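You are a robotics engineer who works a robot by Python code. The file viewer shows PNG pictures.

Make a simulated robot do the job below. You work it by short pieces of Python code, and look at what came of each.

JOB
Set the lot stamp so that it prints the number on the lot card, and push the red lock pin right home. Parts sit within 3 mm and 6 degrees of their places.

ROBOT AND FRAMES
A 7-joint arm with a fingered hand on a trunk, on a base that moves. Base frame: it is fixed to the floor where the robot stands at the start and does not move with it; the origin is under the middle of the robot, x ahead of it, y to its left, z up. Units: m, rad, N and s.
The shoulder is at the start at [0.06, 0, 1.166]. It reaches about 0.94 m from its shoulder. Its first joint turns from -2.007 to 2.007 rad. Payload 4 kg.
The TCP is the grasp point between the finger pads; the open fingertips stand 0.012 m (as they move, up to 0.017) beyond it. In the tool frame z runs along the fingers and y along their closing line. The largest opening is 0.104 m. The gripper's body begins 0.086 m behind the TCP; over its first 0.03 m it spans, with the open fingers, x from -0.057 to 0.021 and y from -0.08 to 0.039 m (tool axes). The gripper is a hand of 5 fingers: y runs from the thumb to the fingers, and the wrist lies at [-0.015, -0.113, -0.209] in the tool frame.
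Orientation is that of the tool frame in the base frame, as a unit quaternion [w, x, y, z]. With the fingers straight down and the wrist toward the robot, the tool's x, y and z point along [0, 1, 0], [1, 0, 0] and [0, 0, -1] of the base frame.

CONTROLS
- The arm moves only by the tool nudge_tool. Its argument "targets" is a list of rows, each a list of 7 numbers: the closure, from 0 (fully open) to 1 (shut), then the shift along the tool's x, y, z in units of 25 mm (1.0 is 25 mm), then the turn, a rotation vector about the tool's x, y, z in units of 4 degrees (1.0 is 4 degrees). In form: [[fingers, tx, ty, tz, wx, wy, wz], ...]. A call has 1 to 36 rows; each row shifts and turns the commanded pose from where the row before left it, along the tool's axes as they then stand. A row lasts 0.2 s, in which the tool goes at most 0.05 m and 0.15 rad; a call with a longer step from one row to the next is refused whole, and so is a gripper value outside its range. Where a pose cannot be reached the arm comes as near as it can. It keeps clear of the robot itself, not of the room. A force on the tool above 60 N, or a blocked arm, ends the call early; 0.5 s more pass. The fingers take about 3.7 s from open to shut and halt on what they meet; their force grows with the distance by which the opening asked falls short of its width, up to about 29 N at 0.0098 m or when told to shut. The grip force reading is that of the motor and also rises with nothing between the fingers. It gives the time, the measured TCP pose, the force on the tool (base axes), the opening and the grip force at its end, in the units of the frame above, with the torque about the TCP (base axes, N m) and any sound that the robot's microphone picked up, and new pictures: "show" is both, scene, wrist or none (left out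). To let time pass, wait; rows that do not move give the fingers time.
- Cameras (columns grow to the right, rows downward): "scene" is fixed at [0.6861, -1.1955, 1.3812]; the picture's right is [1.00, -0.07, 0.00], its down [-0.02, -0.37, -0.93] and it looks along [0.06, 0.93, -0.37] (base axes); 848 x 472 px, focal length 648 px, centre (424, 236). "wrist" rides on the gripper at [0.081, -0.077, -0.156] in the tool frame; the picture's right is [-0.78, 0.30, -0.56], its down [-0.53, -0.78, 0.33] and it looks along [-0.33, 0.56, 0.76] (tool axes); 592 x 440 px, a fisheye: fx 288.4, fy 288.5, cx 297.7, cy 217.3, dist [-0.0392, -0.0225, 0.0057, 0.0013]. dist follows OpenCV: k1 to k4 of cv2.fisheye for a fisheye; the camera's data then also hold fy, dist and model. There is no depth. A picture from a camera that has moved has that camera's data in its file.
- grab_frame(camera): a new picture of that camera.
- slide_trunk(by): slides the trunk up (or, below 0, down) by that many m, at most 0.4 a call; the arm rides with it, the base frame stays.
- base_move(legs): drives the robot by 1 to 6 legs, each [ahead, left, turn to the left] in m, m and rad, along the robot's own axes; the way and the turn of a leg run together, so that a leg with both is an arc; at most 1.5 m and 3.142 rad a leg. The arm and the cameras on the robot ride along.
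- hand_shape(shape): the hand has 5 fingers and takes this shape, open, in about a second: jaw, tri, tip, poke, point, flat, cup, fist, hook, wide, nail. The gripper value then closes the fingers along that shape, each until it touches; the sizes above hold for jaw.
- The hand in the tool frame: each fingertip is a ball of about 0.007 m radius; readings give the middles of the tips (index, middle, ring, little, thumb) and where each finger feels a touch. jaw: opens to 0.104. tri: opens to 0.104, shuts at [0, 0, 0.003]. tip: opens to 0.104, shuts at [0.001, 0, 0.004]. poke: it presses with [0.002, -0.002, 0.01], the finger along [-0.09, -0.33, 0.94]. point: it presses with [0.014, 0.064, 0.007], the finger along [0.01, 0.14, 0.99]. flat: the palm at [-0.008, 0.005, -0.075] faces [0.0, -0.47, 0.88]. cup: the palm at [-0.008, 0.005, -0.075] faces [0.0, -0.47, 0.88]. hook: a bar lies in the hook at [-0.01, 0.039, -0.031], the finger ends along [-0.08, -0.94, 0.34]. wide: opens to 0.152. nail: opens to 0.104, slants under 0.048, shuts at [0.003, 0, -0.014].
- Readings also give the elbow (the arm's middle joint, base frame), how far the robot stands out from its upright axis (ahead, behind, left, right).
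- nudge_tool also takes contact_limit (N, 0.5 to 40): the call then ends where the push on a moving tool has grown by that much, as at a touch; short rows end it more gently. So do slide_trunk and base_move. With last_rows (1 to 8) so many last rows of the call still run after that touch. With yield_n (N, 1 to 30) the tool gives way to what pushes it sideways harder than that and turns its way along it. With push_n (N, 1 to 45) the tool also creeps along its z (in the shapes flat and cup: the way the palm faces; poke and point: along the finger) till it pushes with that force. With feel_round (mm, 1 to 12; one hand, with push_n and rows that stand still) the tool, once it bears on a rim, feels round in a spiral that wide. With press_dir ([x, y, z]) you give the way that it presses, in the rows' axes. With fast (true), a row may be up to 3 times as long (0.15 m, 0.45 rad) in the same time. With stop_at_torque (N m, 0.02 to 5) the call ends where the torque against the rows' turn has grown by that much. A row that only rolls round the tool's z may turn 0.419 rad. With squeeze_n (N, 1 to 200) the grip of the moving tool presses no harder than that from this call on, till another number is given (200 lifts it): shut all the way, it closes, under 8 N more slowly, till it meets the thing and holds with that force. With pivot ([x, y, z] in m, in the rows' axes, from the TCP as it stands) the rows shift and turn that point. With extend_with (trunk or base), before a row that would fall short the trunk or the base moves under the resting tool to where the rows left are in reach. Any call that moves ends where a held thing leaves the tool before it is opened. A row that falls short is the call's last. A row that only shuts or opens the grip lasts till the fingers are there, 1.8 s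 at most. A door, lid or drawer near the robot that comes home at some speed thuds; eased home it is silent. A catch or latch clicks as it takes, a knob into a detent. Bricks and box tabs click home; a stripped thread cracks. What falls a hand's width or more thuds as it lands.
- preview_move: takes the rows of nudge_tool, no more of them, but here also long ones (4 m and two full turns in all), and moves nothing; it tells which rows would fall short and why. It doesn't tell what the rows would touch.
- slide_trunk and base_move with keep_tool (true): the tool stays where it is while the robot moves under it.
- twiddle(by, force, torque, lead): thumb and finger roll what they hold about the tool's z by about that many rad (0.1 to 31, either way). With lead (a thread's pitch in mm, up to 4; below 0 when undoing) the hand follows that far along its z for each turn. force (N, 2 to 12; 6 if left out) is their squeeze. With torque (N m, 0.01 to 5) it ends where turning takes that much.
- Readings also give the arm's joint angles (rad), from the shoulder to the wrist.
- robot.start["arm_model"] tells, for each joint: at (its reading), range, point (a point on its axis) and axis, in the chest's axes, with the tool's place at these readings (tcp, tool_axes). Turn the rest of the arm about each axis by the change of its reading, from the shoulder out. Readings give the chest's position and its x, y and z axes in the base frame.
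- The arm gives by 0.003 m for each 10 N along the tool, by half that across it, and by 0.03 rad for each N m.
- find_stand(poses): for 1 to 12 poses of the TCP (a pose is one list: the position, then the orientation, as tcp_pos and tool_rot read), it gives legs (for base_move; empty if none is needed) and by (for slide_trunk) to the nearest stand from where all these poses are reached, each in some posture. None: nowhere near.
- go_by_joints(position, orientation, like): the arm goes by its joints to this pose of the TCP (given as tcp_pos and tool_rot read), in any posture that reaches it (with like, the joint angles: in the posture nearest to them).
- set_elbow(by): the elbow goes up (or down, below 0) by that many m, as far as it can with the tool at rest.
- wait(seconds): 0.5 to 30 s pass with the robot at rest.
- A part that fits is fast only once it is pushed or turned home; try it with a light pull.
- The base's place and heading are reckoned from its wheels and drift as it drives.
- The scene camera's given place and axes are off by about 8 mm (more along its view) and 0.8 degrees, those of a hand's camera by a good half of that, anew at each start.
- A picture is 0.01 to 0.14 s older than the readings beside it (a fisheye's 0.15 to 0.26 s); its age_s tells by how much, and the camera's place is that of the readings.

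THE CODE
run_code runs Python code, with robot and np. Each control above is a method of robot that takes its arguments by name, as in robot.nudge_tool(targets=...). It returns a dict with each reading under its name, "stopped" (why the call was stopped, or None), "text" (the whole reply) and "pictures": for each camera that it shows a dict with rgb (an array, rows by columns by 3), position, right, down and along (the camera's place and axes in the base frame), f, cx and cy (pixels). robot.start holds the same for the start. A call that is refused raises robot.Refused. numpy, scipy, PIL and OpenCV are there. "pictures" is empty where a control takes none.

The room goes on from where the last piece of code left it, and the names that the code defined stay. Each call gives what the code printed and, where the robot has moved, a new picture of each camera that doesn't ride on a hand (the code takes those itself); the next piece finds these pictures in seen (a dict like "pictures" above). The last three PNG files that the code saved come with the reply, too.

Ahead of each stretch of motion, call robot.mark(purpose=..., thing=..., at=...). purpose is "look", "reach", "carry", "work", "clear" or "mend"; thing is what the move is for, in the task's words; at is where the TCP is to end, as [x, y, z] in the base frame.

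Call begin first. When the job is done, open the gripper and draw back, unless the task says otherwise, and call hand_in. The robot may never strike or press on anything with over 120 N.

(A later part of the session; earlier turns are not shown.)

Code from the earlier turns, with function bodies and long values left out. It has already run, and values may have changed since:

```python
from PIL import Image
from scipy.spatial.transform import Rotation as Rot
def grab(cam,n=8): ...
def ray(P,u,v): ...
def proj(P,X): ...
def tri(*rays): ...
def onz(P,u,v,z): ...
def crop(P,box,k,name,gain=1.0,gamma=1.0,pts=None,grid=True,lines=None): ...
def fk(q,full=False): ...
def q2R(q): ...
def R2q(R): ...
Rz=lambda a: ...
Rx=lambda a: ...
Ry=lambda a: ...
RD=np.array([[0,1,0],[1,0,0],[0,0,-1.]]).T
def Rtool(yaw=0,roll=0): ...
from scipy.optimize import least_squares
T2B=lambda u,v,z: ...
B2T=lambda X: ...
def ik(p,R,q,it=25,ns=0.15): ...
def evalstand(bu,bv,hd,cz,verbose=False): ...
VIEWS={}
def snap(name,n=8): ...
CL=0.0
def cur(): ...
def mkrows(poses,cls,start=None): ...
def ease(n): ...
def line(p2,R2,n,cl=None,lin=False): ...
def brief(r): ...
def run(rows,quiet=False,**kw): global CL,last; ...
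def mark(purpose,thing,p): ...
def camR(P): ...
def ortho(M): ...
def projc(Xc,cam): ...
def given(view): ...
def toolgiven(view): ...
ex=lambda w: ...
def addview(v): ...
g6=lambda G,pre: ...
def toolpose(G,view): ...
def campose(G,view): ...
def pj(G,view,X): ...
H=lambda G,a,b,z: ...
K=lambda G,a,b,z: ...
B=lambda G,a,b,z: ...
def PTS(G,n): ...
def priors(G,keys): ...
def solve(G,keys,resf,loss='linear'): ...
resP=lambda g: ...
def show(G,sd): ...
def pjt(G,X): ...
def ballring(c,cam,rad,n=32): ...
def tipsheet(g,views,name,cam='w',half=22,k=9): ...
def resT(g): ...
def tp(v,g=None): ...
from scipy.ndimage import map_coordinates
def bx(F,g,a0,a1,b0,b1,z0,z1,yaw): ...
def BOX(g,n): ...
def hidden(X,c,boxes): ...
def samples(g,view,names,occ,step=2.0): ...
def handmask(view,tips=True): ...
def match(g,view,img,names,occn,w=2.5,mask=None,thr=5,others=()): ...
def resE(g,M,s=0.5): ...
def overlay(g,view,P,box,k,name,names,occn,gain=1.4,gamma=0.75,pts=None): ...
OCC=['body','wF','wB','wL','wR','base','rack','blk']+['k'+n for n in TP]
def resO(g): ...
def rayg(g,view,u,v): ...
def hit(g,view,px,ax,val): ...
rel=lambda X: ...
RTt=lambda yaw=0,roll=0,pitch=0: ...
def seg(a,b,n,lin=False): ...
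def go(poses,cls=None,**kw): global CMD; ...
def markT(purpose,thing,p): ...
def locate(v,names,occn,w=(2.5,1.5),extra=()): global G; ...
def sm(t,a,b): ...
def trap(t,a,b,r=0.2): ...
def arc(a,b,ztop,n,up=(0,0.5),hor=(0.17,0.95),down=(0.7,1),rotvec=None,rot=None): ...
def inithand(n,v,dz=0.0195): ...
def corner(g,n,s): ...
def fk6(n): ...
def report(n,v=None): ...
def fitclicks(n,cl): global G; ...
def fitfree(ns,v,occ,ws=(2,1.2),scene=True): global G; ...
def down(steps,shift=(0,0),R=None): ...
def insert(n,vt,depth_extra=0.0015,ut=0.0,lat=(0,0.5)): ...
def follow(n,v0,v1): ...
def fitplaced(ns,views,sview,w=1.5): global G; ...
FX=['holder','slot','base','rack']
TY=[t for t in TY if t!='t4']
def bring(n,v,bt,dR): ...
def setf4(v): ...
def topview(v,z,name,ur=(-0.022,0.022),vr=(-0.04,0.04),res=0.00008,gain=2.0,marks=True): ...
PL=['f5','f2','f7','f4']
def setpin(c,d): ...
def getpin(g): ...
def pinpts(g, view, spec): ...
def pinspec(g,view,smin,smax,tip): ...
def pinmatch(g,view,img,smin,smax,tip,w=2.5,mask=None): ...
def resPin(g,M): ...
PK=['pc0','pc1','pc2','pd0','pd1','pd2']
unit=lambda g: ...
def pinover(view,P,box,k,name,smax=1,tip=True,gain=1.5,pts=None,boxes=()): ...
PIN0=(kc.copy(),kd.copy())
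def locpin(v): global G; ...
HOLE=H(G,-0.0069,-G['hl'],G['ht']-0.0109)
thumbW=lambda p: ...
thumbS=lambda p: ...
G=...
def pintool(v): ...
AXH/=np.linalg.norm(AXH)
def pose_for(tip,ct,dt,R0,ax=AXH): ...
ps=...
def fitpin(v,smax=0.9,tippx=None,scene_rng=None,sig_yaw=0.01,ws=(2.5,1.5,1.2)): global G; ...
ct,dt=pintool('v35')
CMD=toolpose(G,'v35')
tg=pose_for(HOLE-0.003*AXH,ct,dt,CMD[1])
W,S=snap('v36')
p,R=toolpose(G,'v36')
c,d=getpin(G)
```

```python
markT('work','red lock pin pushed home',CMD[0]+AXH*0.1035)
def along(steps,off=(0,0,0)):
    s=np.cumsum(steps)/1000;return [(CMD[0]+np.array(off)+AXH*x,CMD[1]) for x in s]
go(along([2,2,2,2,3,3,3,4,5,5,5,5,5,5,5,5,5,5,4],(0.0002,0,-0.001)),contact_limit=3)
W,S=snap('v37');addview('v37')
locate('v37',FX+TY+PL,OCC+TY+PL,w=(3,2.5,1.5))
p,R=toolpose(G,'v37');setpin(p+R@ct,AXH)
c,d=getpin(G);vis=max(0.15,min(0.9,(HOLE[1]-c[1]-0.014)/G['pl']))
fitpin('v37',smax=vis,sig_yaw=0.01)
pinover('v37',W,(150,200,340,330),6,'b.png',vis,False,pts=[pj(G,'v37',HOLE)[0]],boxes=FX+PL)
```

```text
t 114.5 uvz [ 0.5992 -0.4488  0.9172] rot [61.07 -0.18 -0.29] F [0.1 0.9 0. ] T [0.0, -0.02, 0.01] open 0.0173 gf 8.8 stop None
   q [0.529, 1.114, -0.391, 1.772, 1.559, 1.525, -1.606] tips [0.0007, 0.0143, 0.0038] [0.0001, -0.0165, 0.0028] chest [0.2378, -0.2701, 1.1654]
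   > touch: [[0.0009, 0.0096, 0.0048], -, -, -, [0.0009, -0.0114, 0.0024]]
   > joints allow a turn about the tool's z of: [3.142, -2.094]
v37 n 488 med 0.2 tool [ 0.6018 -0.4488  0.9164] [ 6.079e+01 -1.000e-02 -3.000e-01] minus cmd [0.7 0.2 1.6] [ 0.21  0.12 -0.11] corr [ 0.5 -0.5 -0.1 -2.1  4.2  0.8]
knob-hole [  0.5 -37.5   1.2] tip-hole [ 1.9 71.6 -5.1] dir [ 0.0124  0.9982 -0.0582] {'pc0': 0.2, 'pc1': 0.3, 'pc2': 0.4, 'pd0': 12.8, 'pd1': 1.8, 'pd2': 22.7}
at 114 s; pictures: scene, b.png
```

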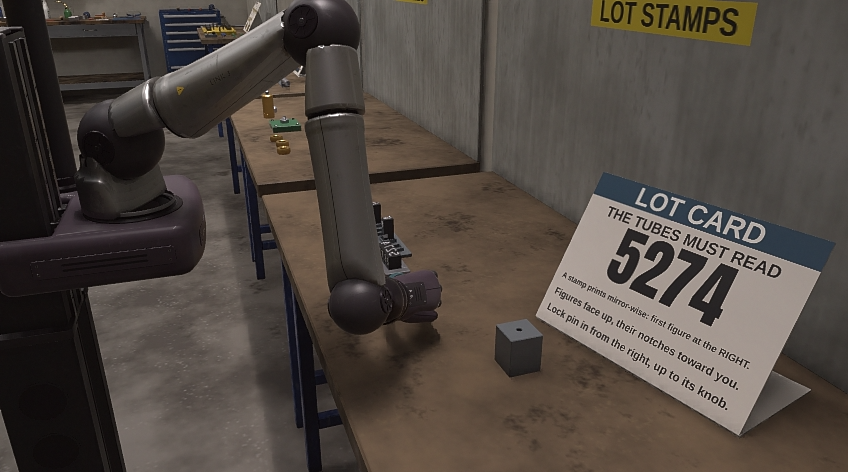

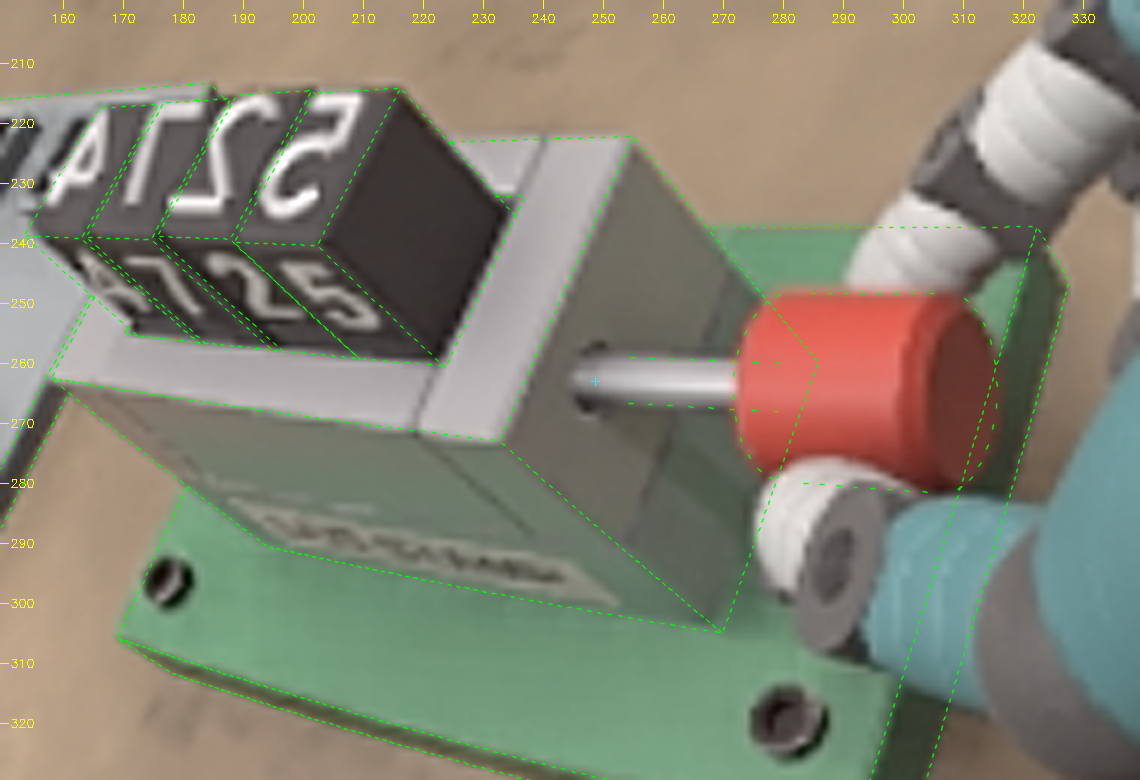

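```python
go(along([2,3,2,2,2,3,3,3,2,2,1.5,1,1,1,1,1],(-0.0004,0,-0.0008)),contact_limit=5)
W,S=snap('v38');addview('v38')
locate('v38',FX+TY+PL,OCC+TY+PL,w=(3,2.5,1.5))
def fitknob(v,c0,views=None,sig=0.001):
    global G
    setpin(c0,AXH)
    for w in(2.5,1.5):
        M=[]
        for cam,img,mk in (views or [(v,VIEWS[v]['w']['rgb'],thumbW)]):
            m=pinmatch(G,cam,img,0.1,0.2,False,w,mk);k=m[1][:,0]==0;M.append((m[0],m[1][k],m[2][k],m[3][k]))
        G,sd,r=solve(G,PK[:3],lambda g:np.r_[resPin(g,M),(getpin(g)[0]-c0)/sig],loss='soft_l1')
    c=getpin(G)[0];print('knob-hole',((c-HOLE)*1000).round(1),'gap mm',round((HOLE[1]-c[1]-G['kh'])*1000,1))
p,R=toolpose(G,'v38');fitknob('v38',p+R@ct)
pinover('v38',W,(170,200,350,330),6,'b.png',0.03,False,pts=[pj(G,'v38',HOLE)[0]],boxes=FX+PL)
```

```text
t 118.2 uvz [ 0.6003 -0.4244  0.9167] rot [61.01 -0.09 -0.29] F [ 0.9 -3.   0.5] T [0.02, 0.0, 0.01] open 0.0173 gf 8.0 stop stopped in row 16: the force on the tool changed by as much as was asked; the commanded pose now lies on the row's line, as far along as the tool got
   q [0.487, 1.096, -0.377, 1.834, 1.595, 1.499, -1.639] tips [0.0007, 0.0143, 0.0038] [0.0001, -0.0165, 0.0028] chest [0.2378, -0.2703, 1.1656]
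   > touch: [[0.0015, 0.0109, 0.0034], -, -, -, [0.0004, -0.0108, 0.0024]]
   > joints allow a turn about the tool's z of: [3.84, -2.618]
   > stopped in row 16: the force on the tool changed by as much as was asked; the commanded pose now lies on the row's line, as far along as the tool got
CMD reset
v38 n 483 med 0.19 tool [ 0.6006 -0.4225  0.9162] [60.72 -0.07 -0.39] minus cmd [ 0.3  1.9 -0.5] [-0.29  0.06 -0.07] corr [ 1.9  0.8  0.7 -2.8  4.3  0.2]
knob-hole [ -2.  -13.2   3.8] gap mm 3.3
at 118 s; pictures: scene, b.png
```

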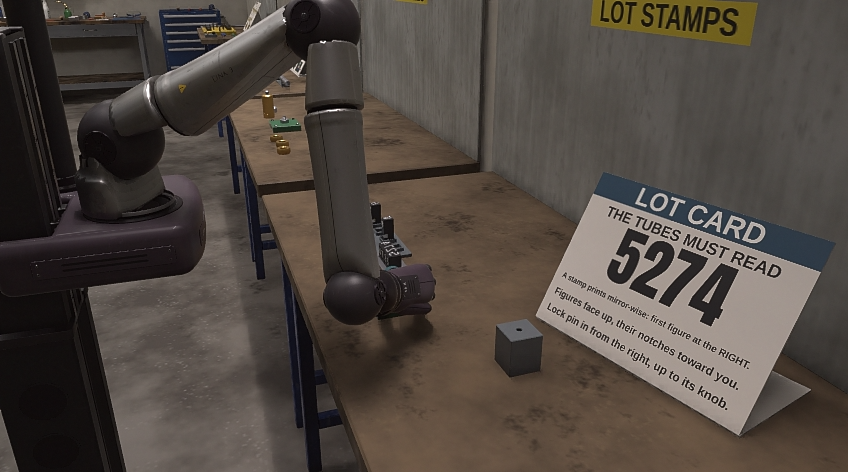

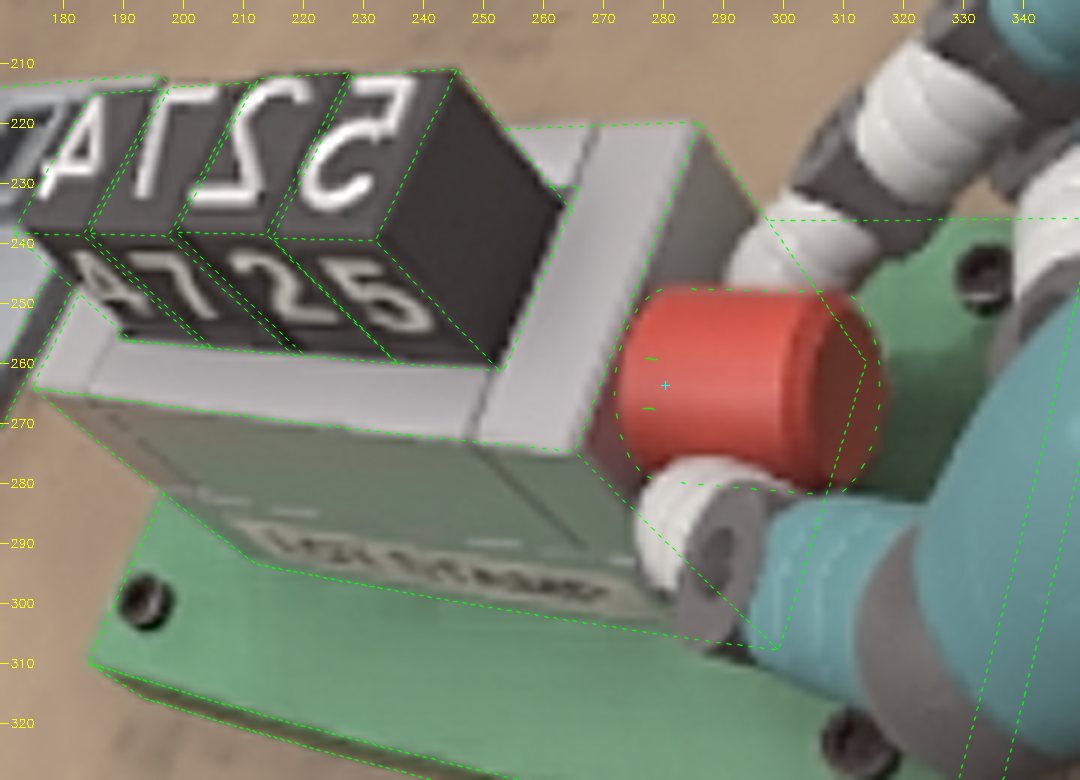

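```python
CMD=toolpose(G,'v38')
pd=CMD[1].T@AXH
r=go([CMD]*7,push_n=10,press_dir=[float(x) for x in pd],squeeze_n=11)
W,S=snap('v39');addview('v39')
locate('v39',FX+TY+PL,OCC+TY+PL,w=(3,2.5,1.5))
def knobgap(v,mk,cam=None):
    global G
    cam=cam or v;img=VIEWS[v]['s' if cam=='s' else 'w']['rgb']
    c0=HOLE-AXH*0.0105;setpin(c0,AXH)
    for w in(2.5,1.5):
        m=pinmatch(G,cam,img,0.1,0.2,False,w,mk);k=(m[1][:,0]==0)&(m[1][:,1]<0.95);M=[(m[0],m[1][k],m[2][k],m[3][k])]
        G,sd,r=solve(G,PK[:3],lambda g:np.r_[resPin(g,M),(getpin(g)[0]-c0)/np.array([0.0005,0.005,0.0001])],loss='soft_l1')
    c=getpin(G)[0];print(v,cam,'knob-hole',((c-HOLE)*1000).round(1),'gap mm',round((HOLE[1]-c[1]-G['kh'])*1000,1))
knobgap('v38',thumbW);knobgap('v39',thumbW)
pinover('v39',W,(220,215,340,315),9,'b.png',0.03,False,pts=[pj(G,'v39',HOLE)[0]],boxes=FX+PL)
```

```text
t 119.7 uvz [ 0.5995 -0.4224  0.9159] rot [60.84 -0.33 -0.48] F [ -0.1 -10.3  -3.3] T [-0.03, -0.01, -0.02] open 0.0178 gf 10.7 stop None
   q [0.483, 1.091, -0.375, 1.845, 1.6, 1.492, -1.646] tips [0.0007, 0.0143, 0.0038] [-0.0001, -0.016, 0.0027] chest [0.2382, -0.2705, 1.1656]
   > mean force: [0.87, -7.01, -0.11]
   > touch: [[0.0007, 0.0124, 0.0051], -, -, -, [0.0017, -0.0114, 0.0015]]
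   > joints allow a turn about the tool's z of: [3.84, -2.618]
v39 n 490 med 0.19 tool [ 0.6007 -0.4212  0.9157] [60.64 -0.16 -0.52] minus cmd [ 0.1  1.3 -0.6] [-0.08 -0.01 -0.15] corr [ 1.1  0.4 -0.2 -3.5  2.4  1.7]
v38 v38 knob-hole [  0.1 -11.7   0. ] gap mm 1.7
v39 v39 knob-hole [  0.3 -11.7   0. ] gap mm 1.7
at 120 s; pictures: scene, b.png
```

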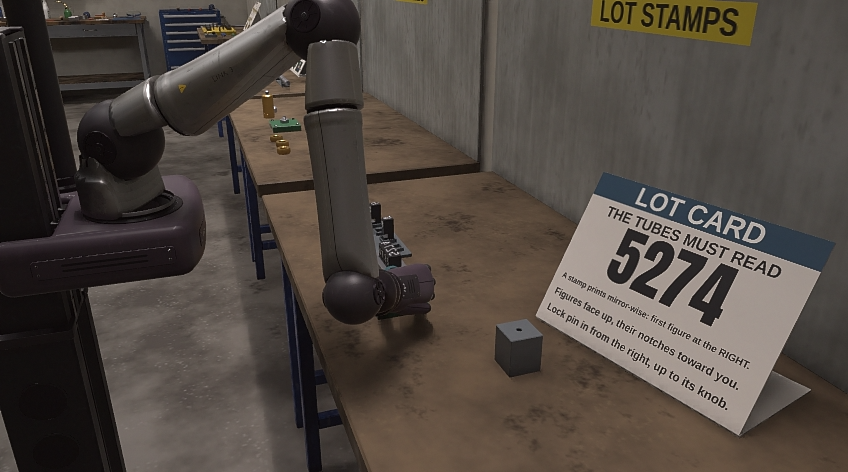

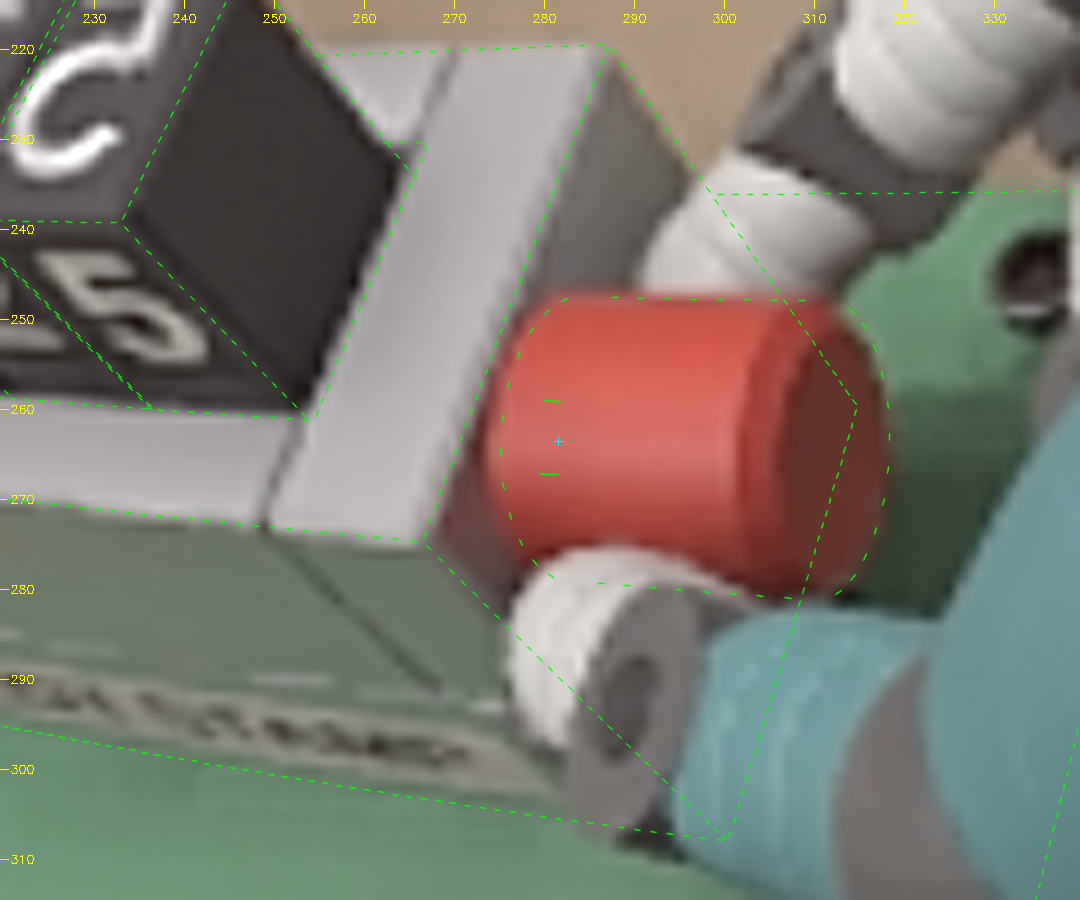

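```python
from scipy.spatial import ConvexHull
def knobhull(g,view,c,d,r,h,ch):
    a=np.cross(d,[1,0,0.]);a/=np.linalg.norm(a);b=np.cross(d,a);t=np.linspace(0,2*np.pi,120,endpoint=False);ring=np.outer(np.cos(t),a)+np.outer(np.sin(t),b)
    X=np.vstack([c+s*d+rr*ring for s,rr in((-h,r-ch),(-h+ch,r),(h-ch,r),(h,r-ch))]);return ConvexHull(pj(g,view,X)).equations
def outline(view,img,c,mask):
    m=pj(G,view,c)[0];out=[];ch=img[...,0]-img[...,1]
    for an in np.linspace(0,2*np.pi,72,endpoint=False):
        e=np.array([np.cos(an),np.sin(an)]);s=np.arange(4,30,0.25);Q=m+np.outer(s,e)
        red=map_coordinates(ch/(img[...,0]+img[...,1]+20),[Q[:,1],Q[:,0]],order=1);j=np.argmin(red[6:]-red[:-6])+3
        pr=np.stack([map_coordinates(img[...,k],[Q[:,1],Q[:,0]],order=1) for k in range(3)],1);gr=np.r_[0,0,np.linalg.norm(pr[4:]-pr[:-4],axis=1),0,0]
        lo,hi=max(j-6,0),j+7;k=gr[lo:hi]-0.5*gr[lo:hi].max();k[k<0]=0;p=m+e*(k*s[lo:hi]).sum()/k.sum()
        if not mask(p): out.append(p)
    return np.array(out)
c0,d0=PIN0
data=[('v31',outline('v31',VIEWS['v31']['w']['rgb'],c0,lambda p:False)),('v32',outline('v32',VIEWS['v32']['w']['rgb'],c0,lambda p:p[1]>278 and 280<p[0]<297)),('s',outline('s',VIEWS['v31']['s']['rgb'],c0,lambda p:False))]
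sdist=lambda eq,P:(P@eq[:,:2].T+eq[:,2]).max(1)
r=least_squares(lambda x:np.concatenate([sdist(knobhull(G,v,x[:3],d0,*x[3:]),P) for v,P in data]),np.r_[c0,0.011,0.011,0.0015],x_scale=1e-3,loss='soft_l1',f_scale=0.3)
print((r.x*1000).round(2),np.median(abs(r.fun)));KN=r.x[3:]
for v in('v38','v39'):
    c1=HOLE-AXH*0.011;P=outline(v,VIEWS[v]['w']['rgb'],c1,lambda p:thumbW(p) or p[0]<272)
    r=least_squares(lambda x:np.r_[sdist(knobhull(G,v,x,AXH,*KN),P),(x[2]-c1[2])/0.0002],c1,x_scale=1e-3,loss='soft_l1',f_scale=0.3)
    print(v,((r.x-HOLE)*1000).round(2),'gap',round((HOLE[1]-r.x[1]-KN[1])*1000,2),np.median(abs(r.fun)))
```

```text
[ 717.66 -633.86  968.1    10.56   11.22    1.55] 0.15347072766218162
v38 [  0.17 -10.99   0.04] gap -0.23 0.3230128819896265
v39 [  0.32 -10.82   0.05] gap -0.4 0.23889103875319506
at 120 s; pictures: none, as the robot has not moved
```

```python
CMD=toolpose(G,'v39')
end=(np.array([0.585,-0.485,1.02]),RTt(0,4))
markT('clear','red lock pin',end[0])
go([CMD],0.55)
W,S=snap('v40');addview('v40')
locate('v40',FX+TY+PL,OCC+TY+PL,w=(3,2.5,1.5))
def gap(v,mk):
    c1=HOLE-AXH*0.011;P=outline(v,VIEWS[v]['w']['rgb'],c1,mk)
    r=least_squares(lambda x:np.r_[sdist(knobhull(G,v,x,AXH,*KN),P),(x[2]-c1[2])/0.0002],c1,x_scale=1e-3,loss='soft_l1',f_scale=0.3)
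    g=(HOLE[1]-r.x[1]-KN[1])*1000;print(v,((r.x-HOLE)*1000).round(2),'gap',round(g,2),np.median(abs(r.fun)));return g
g=gap('v40',lambda p:False)
crop(W,(200,195,360,335),6,'a.png',gain=1.4,gamma=0.8)
assert g<1.0
CMD=toolpose(G,'v40')
n=12;t=np.arange(1,n+1)/n;w=Rot.from_matrix(end[1]@CMD[1].T).as_rotvec()
ps=[(CMD[0]+(end[0]-CMD[0])*np.array([sm(x,0.4,1),sm(x,0,0.7),sm(x,0.1,1)]),ex(w*trap(x,0.15,1,0.25))@CMD[1]) for x in t]
rows=mkrows(ps,[CL]*n,CMD);print(np.abs(np.array(rows)).max(0).round(2));pv=robot.preview_move(targets=rows)['text'];print(pv)
assert 'every row is in reach' in pv
go(ps,list(np.linspace(0.55,0,n)))
W,S=snap('v41');addview('v41')
locate('v41',FX+TY+PL,OCC+TY+PL,w=(3,2.5,1.5))
gap('v41',lambda p:False)
c=pj(G,'v41',H(G,0,-0.008,0.92))[0].astype(int)
crop(W,(c[0]-85,c[1]-75,c[0]+85,c[1]+75),7,'b.png',gain=1.4,gamma=0.8)
overlay(G,'s',S,(315,190,440,325),8,'c.png',PL+TY,OCC+TY+PL)
```

```text
t 122.7 uvz [ 0.5999 -0.4222  0.9162] rot [60.75 -0.23 -0.57] F [ 0.6 -0.1  0.1] T [-0.01, -0.01, 0.02] open 0.0466 gf 0.1 stop None
   q [0.487, 1.091, -0.375, 1.841, 1.597, 1.494, -1.641] tips [0.0005, 0.0298, 0.0035] [-0.0002, -0.0309, 0.0034] chest [0.2379, -0.2704, 1.1673]
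   > mean force: [-0.14, -0.6, -0.42]
   > joints allow a turn about the tool's z of: [3.665, -2.618]
v40 n 508 med 0.18 tool [ 0.6006 -0.422   0.9167] [60.58 -0.11 -0.61] minus cmd [-0.1 -0.8  1. ] [-0.06  0.1  -0.05] corr [ 1.1  1.1  0.  -3.2  3.4 -1.4]
v40 [ -0.29 -11.08   0.13] gap -0.14 0.3264349998385967
[0.55 0.19 0.13 0.67 0.   1.85 0.02]
every row is in reach
fingertips at the last pose, as now bent (base frame): [[0.721, -0.296, 1.015], [0.692, -0.318, 1.064], [0.694, -0.335, 1.072], [0.696, -0.347, 1.077], [0.663, -0.313, 1.015]]
t 126.0 uvz [ 0.5848 -0.4806  1.0189] rot [ 4.45 -0.37  0.24] F [ 0.6 -0.1  0.2] T [0.0, -0.01, 0.0] open 0.1026 gf 0.0 stop None
   q [-0.017, 0.375, -0.728, 2.189, 1.457, 0.667, -1.824] tips [-0.0004, 0.0571, 0.0023] [0.0003, -0.0592, 0.0026] chest [0.2383, -0.2685, 1.1664]
   > joints allow a turn about the tool's z of: [0.524, -3.491]
v41 n 363 med 0.2 tool [ 0.585  -0.4805  1.0189] [ 4.34 -0.04  0.21] minus cmd [ 0.   4.5 -1.1] [ 0.34 -0.05  0.21] corr [ 1.  -0.4  1.7 -1.4  7.7 -2. ]
v41 [ -0.49 -11.5    0.  ] gap 0.29 0.20553633490176537
at 126 s; pictures: scene, a.png, b.png, c.png
```

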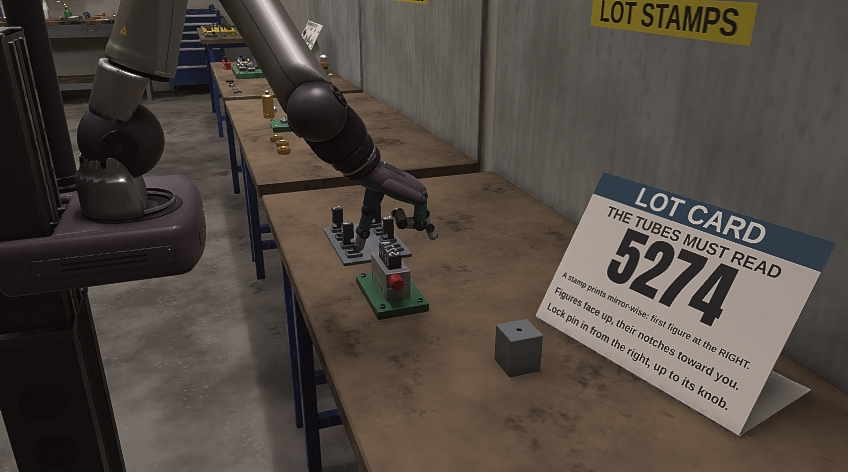

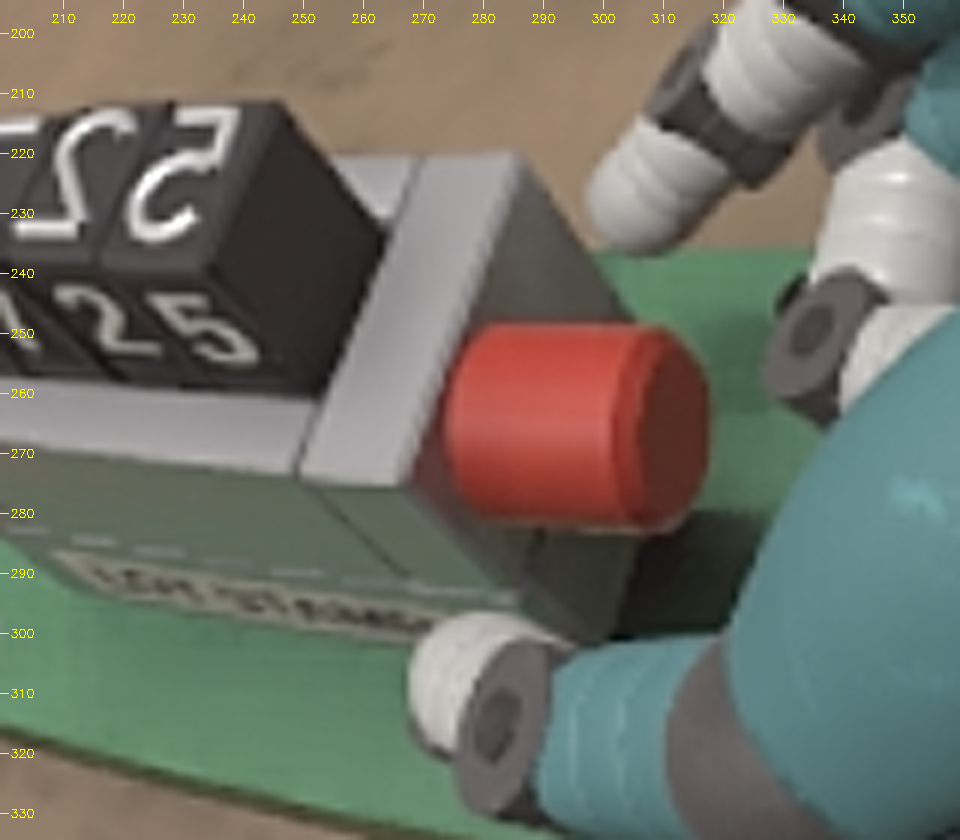

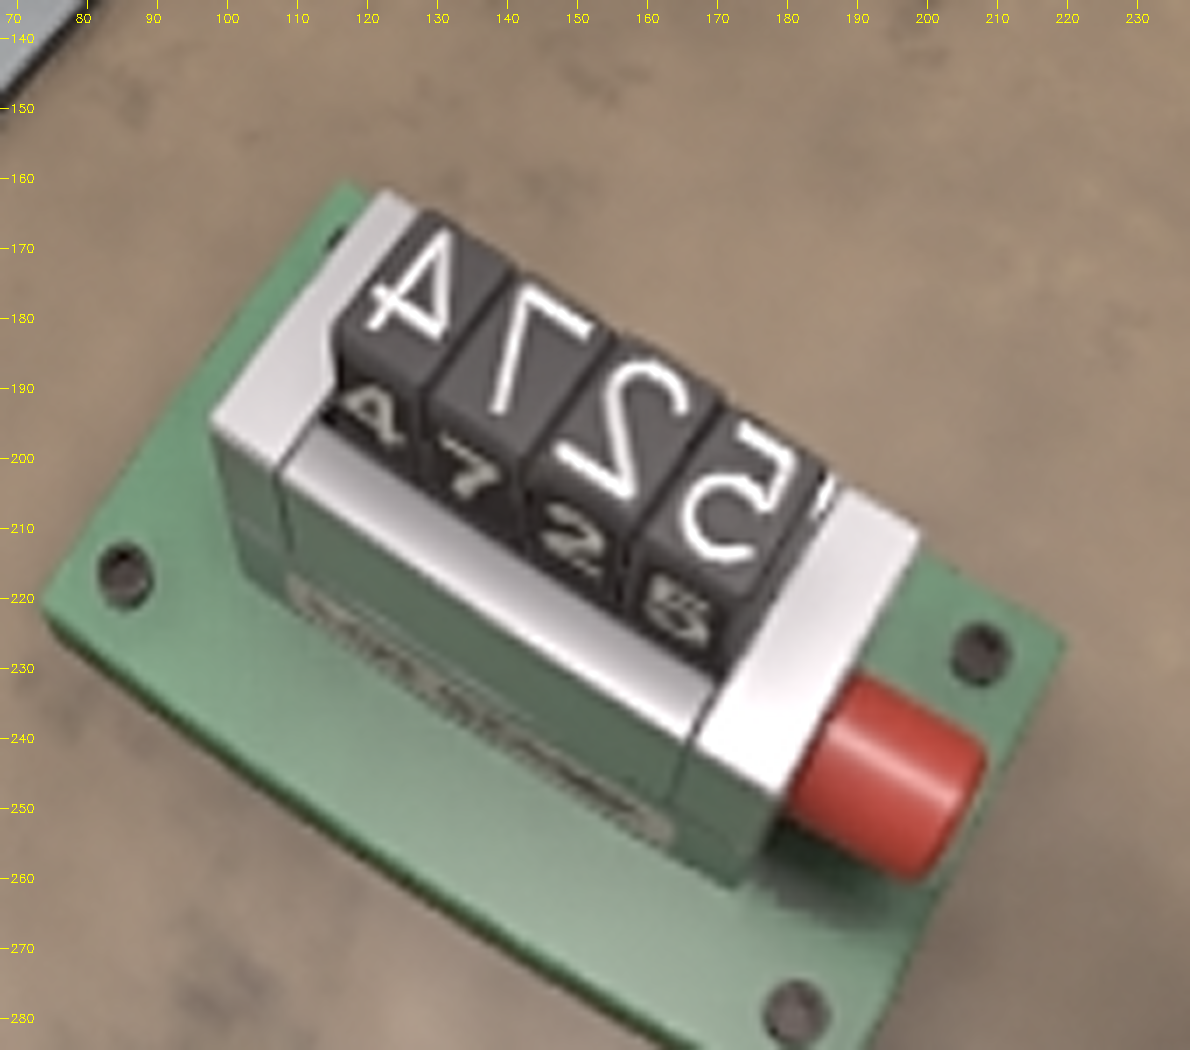

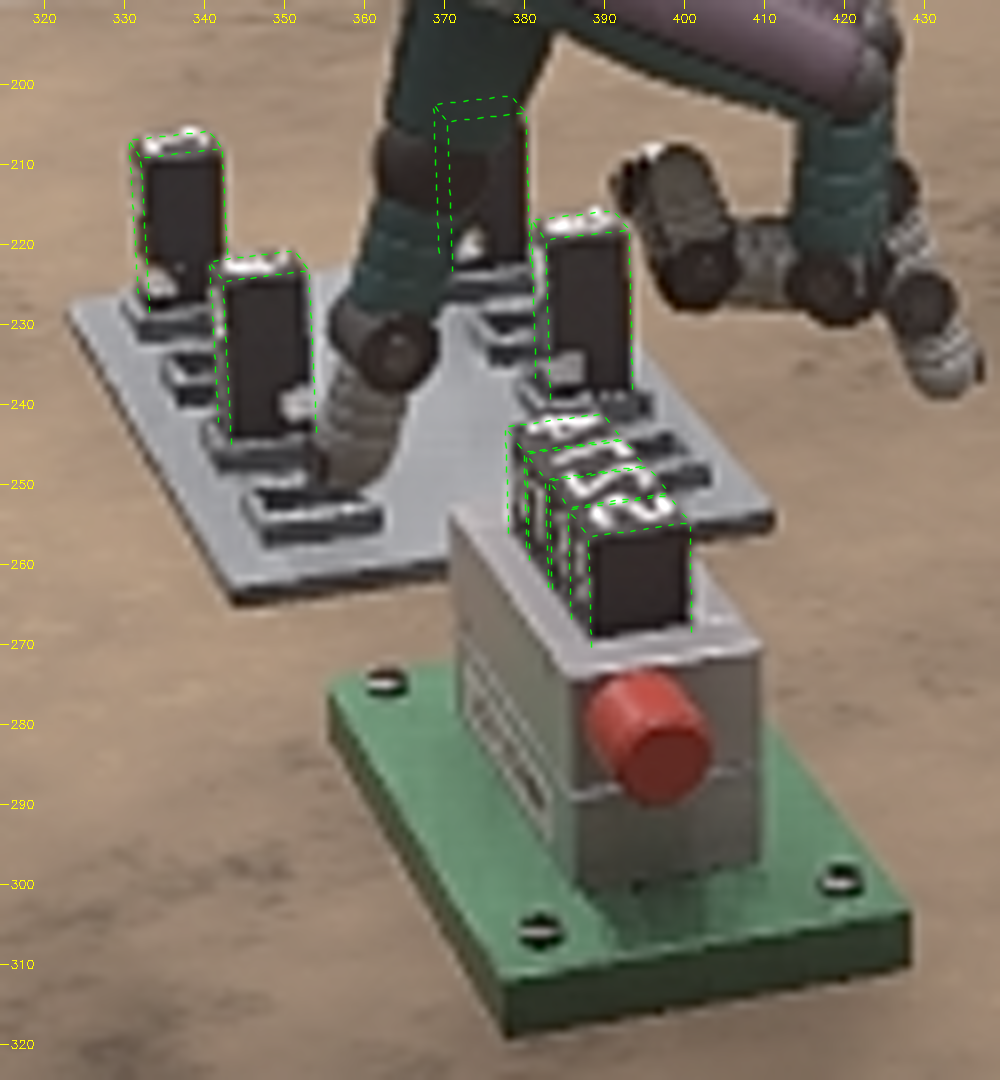

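```python
fitplaced(PL,['v41','v40'],None)
a=topview('v41',G['ht']+0.024,None,gain=1.5);b=topview('v41',G['ht']+0.024,None,marks=False,gain=1.5)[:,::-1]
Image.fromarray(np.vstack([a,b])).save('a.png')
```

```text
f5 top [ -1.5 -25.3  24.4] bottom [ -1.5 -25.3 -27.8] rot deg [ 0.   0.  -3.5]
f2 top [-2.5 -9.9 26.6] bottom [ -2.5  -9.9 -25.6] rot deg [0.  0.  6.6]
f7 top [-2.   7.8 23.8] bottom [ -2.    7.8 -28.4] rot deg [0.  0.  1.3]
f4 top [-0.4 23.3 23.8] bottom [ -0.4  23.3 -28.4] rot deg [ 0.   0.  -0.9]
at 126 s; pictures: a.png
```

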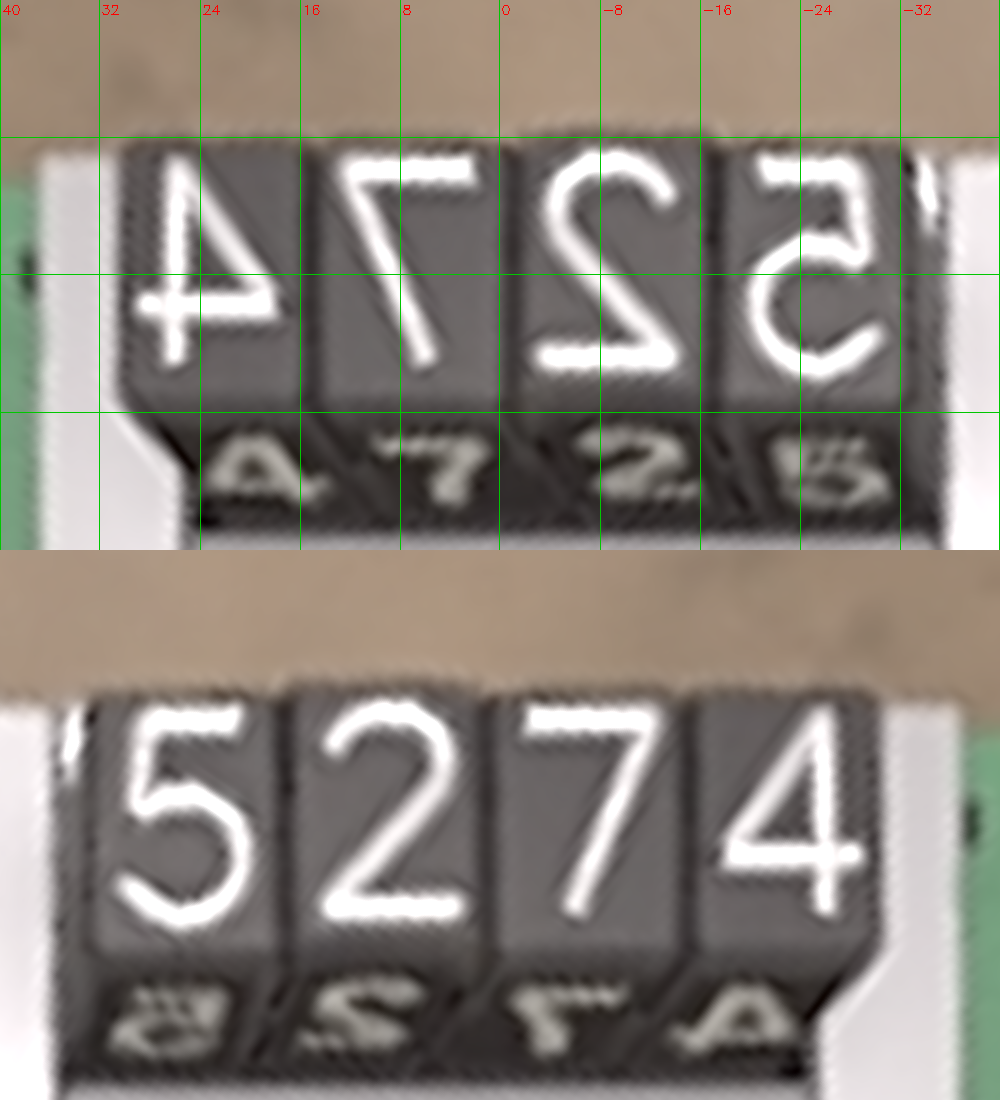

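Request:
hand_in()

```text
Handed in.
```

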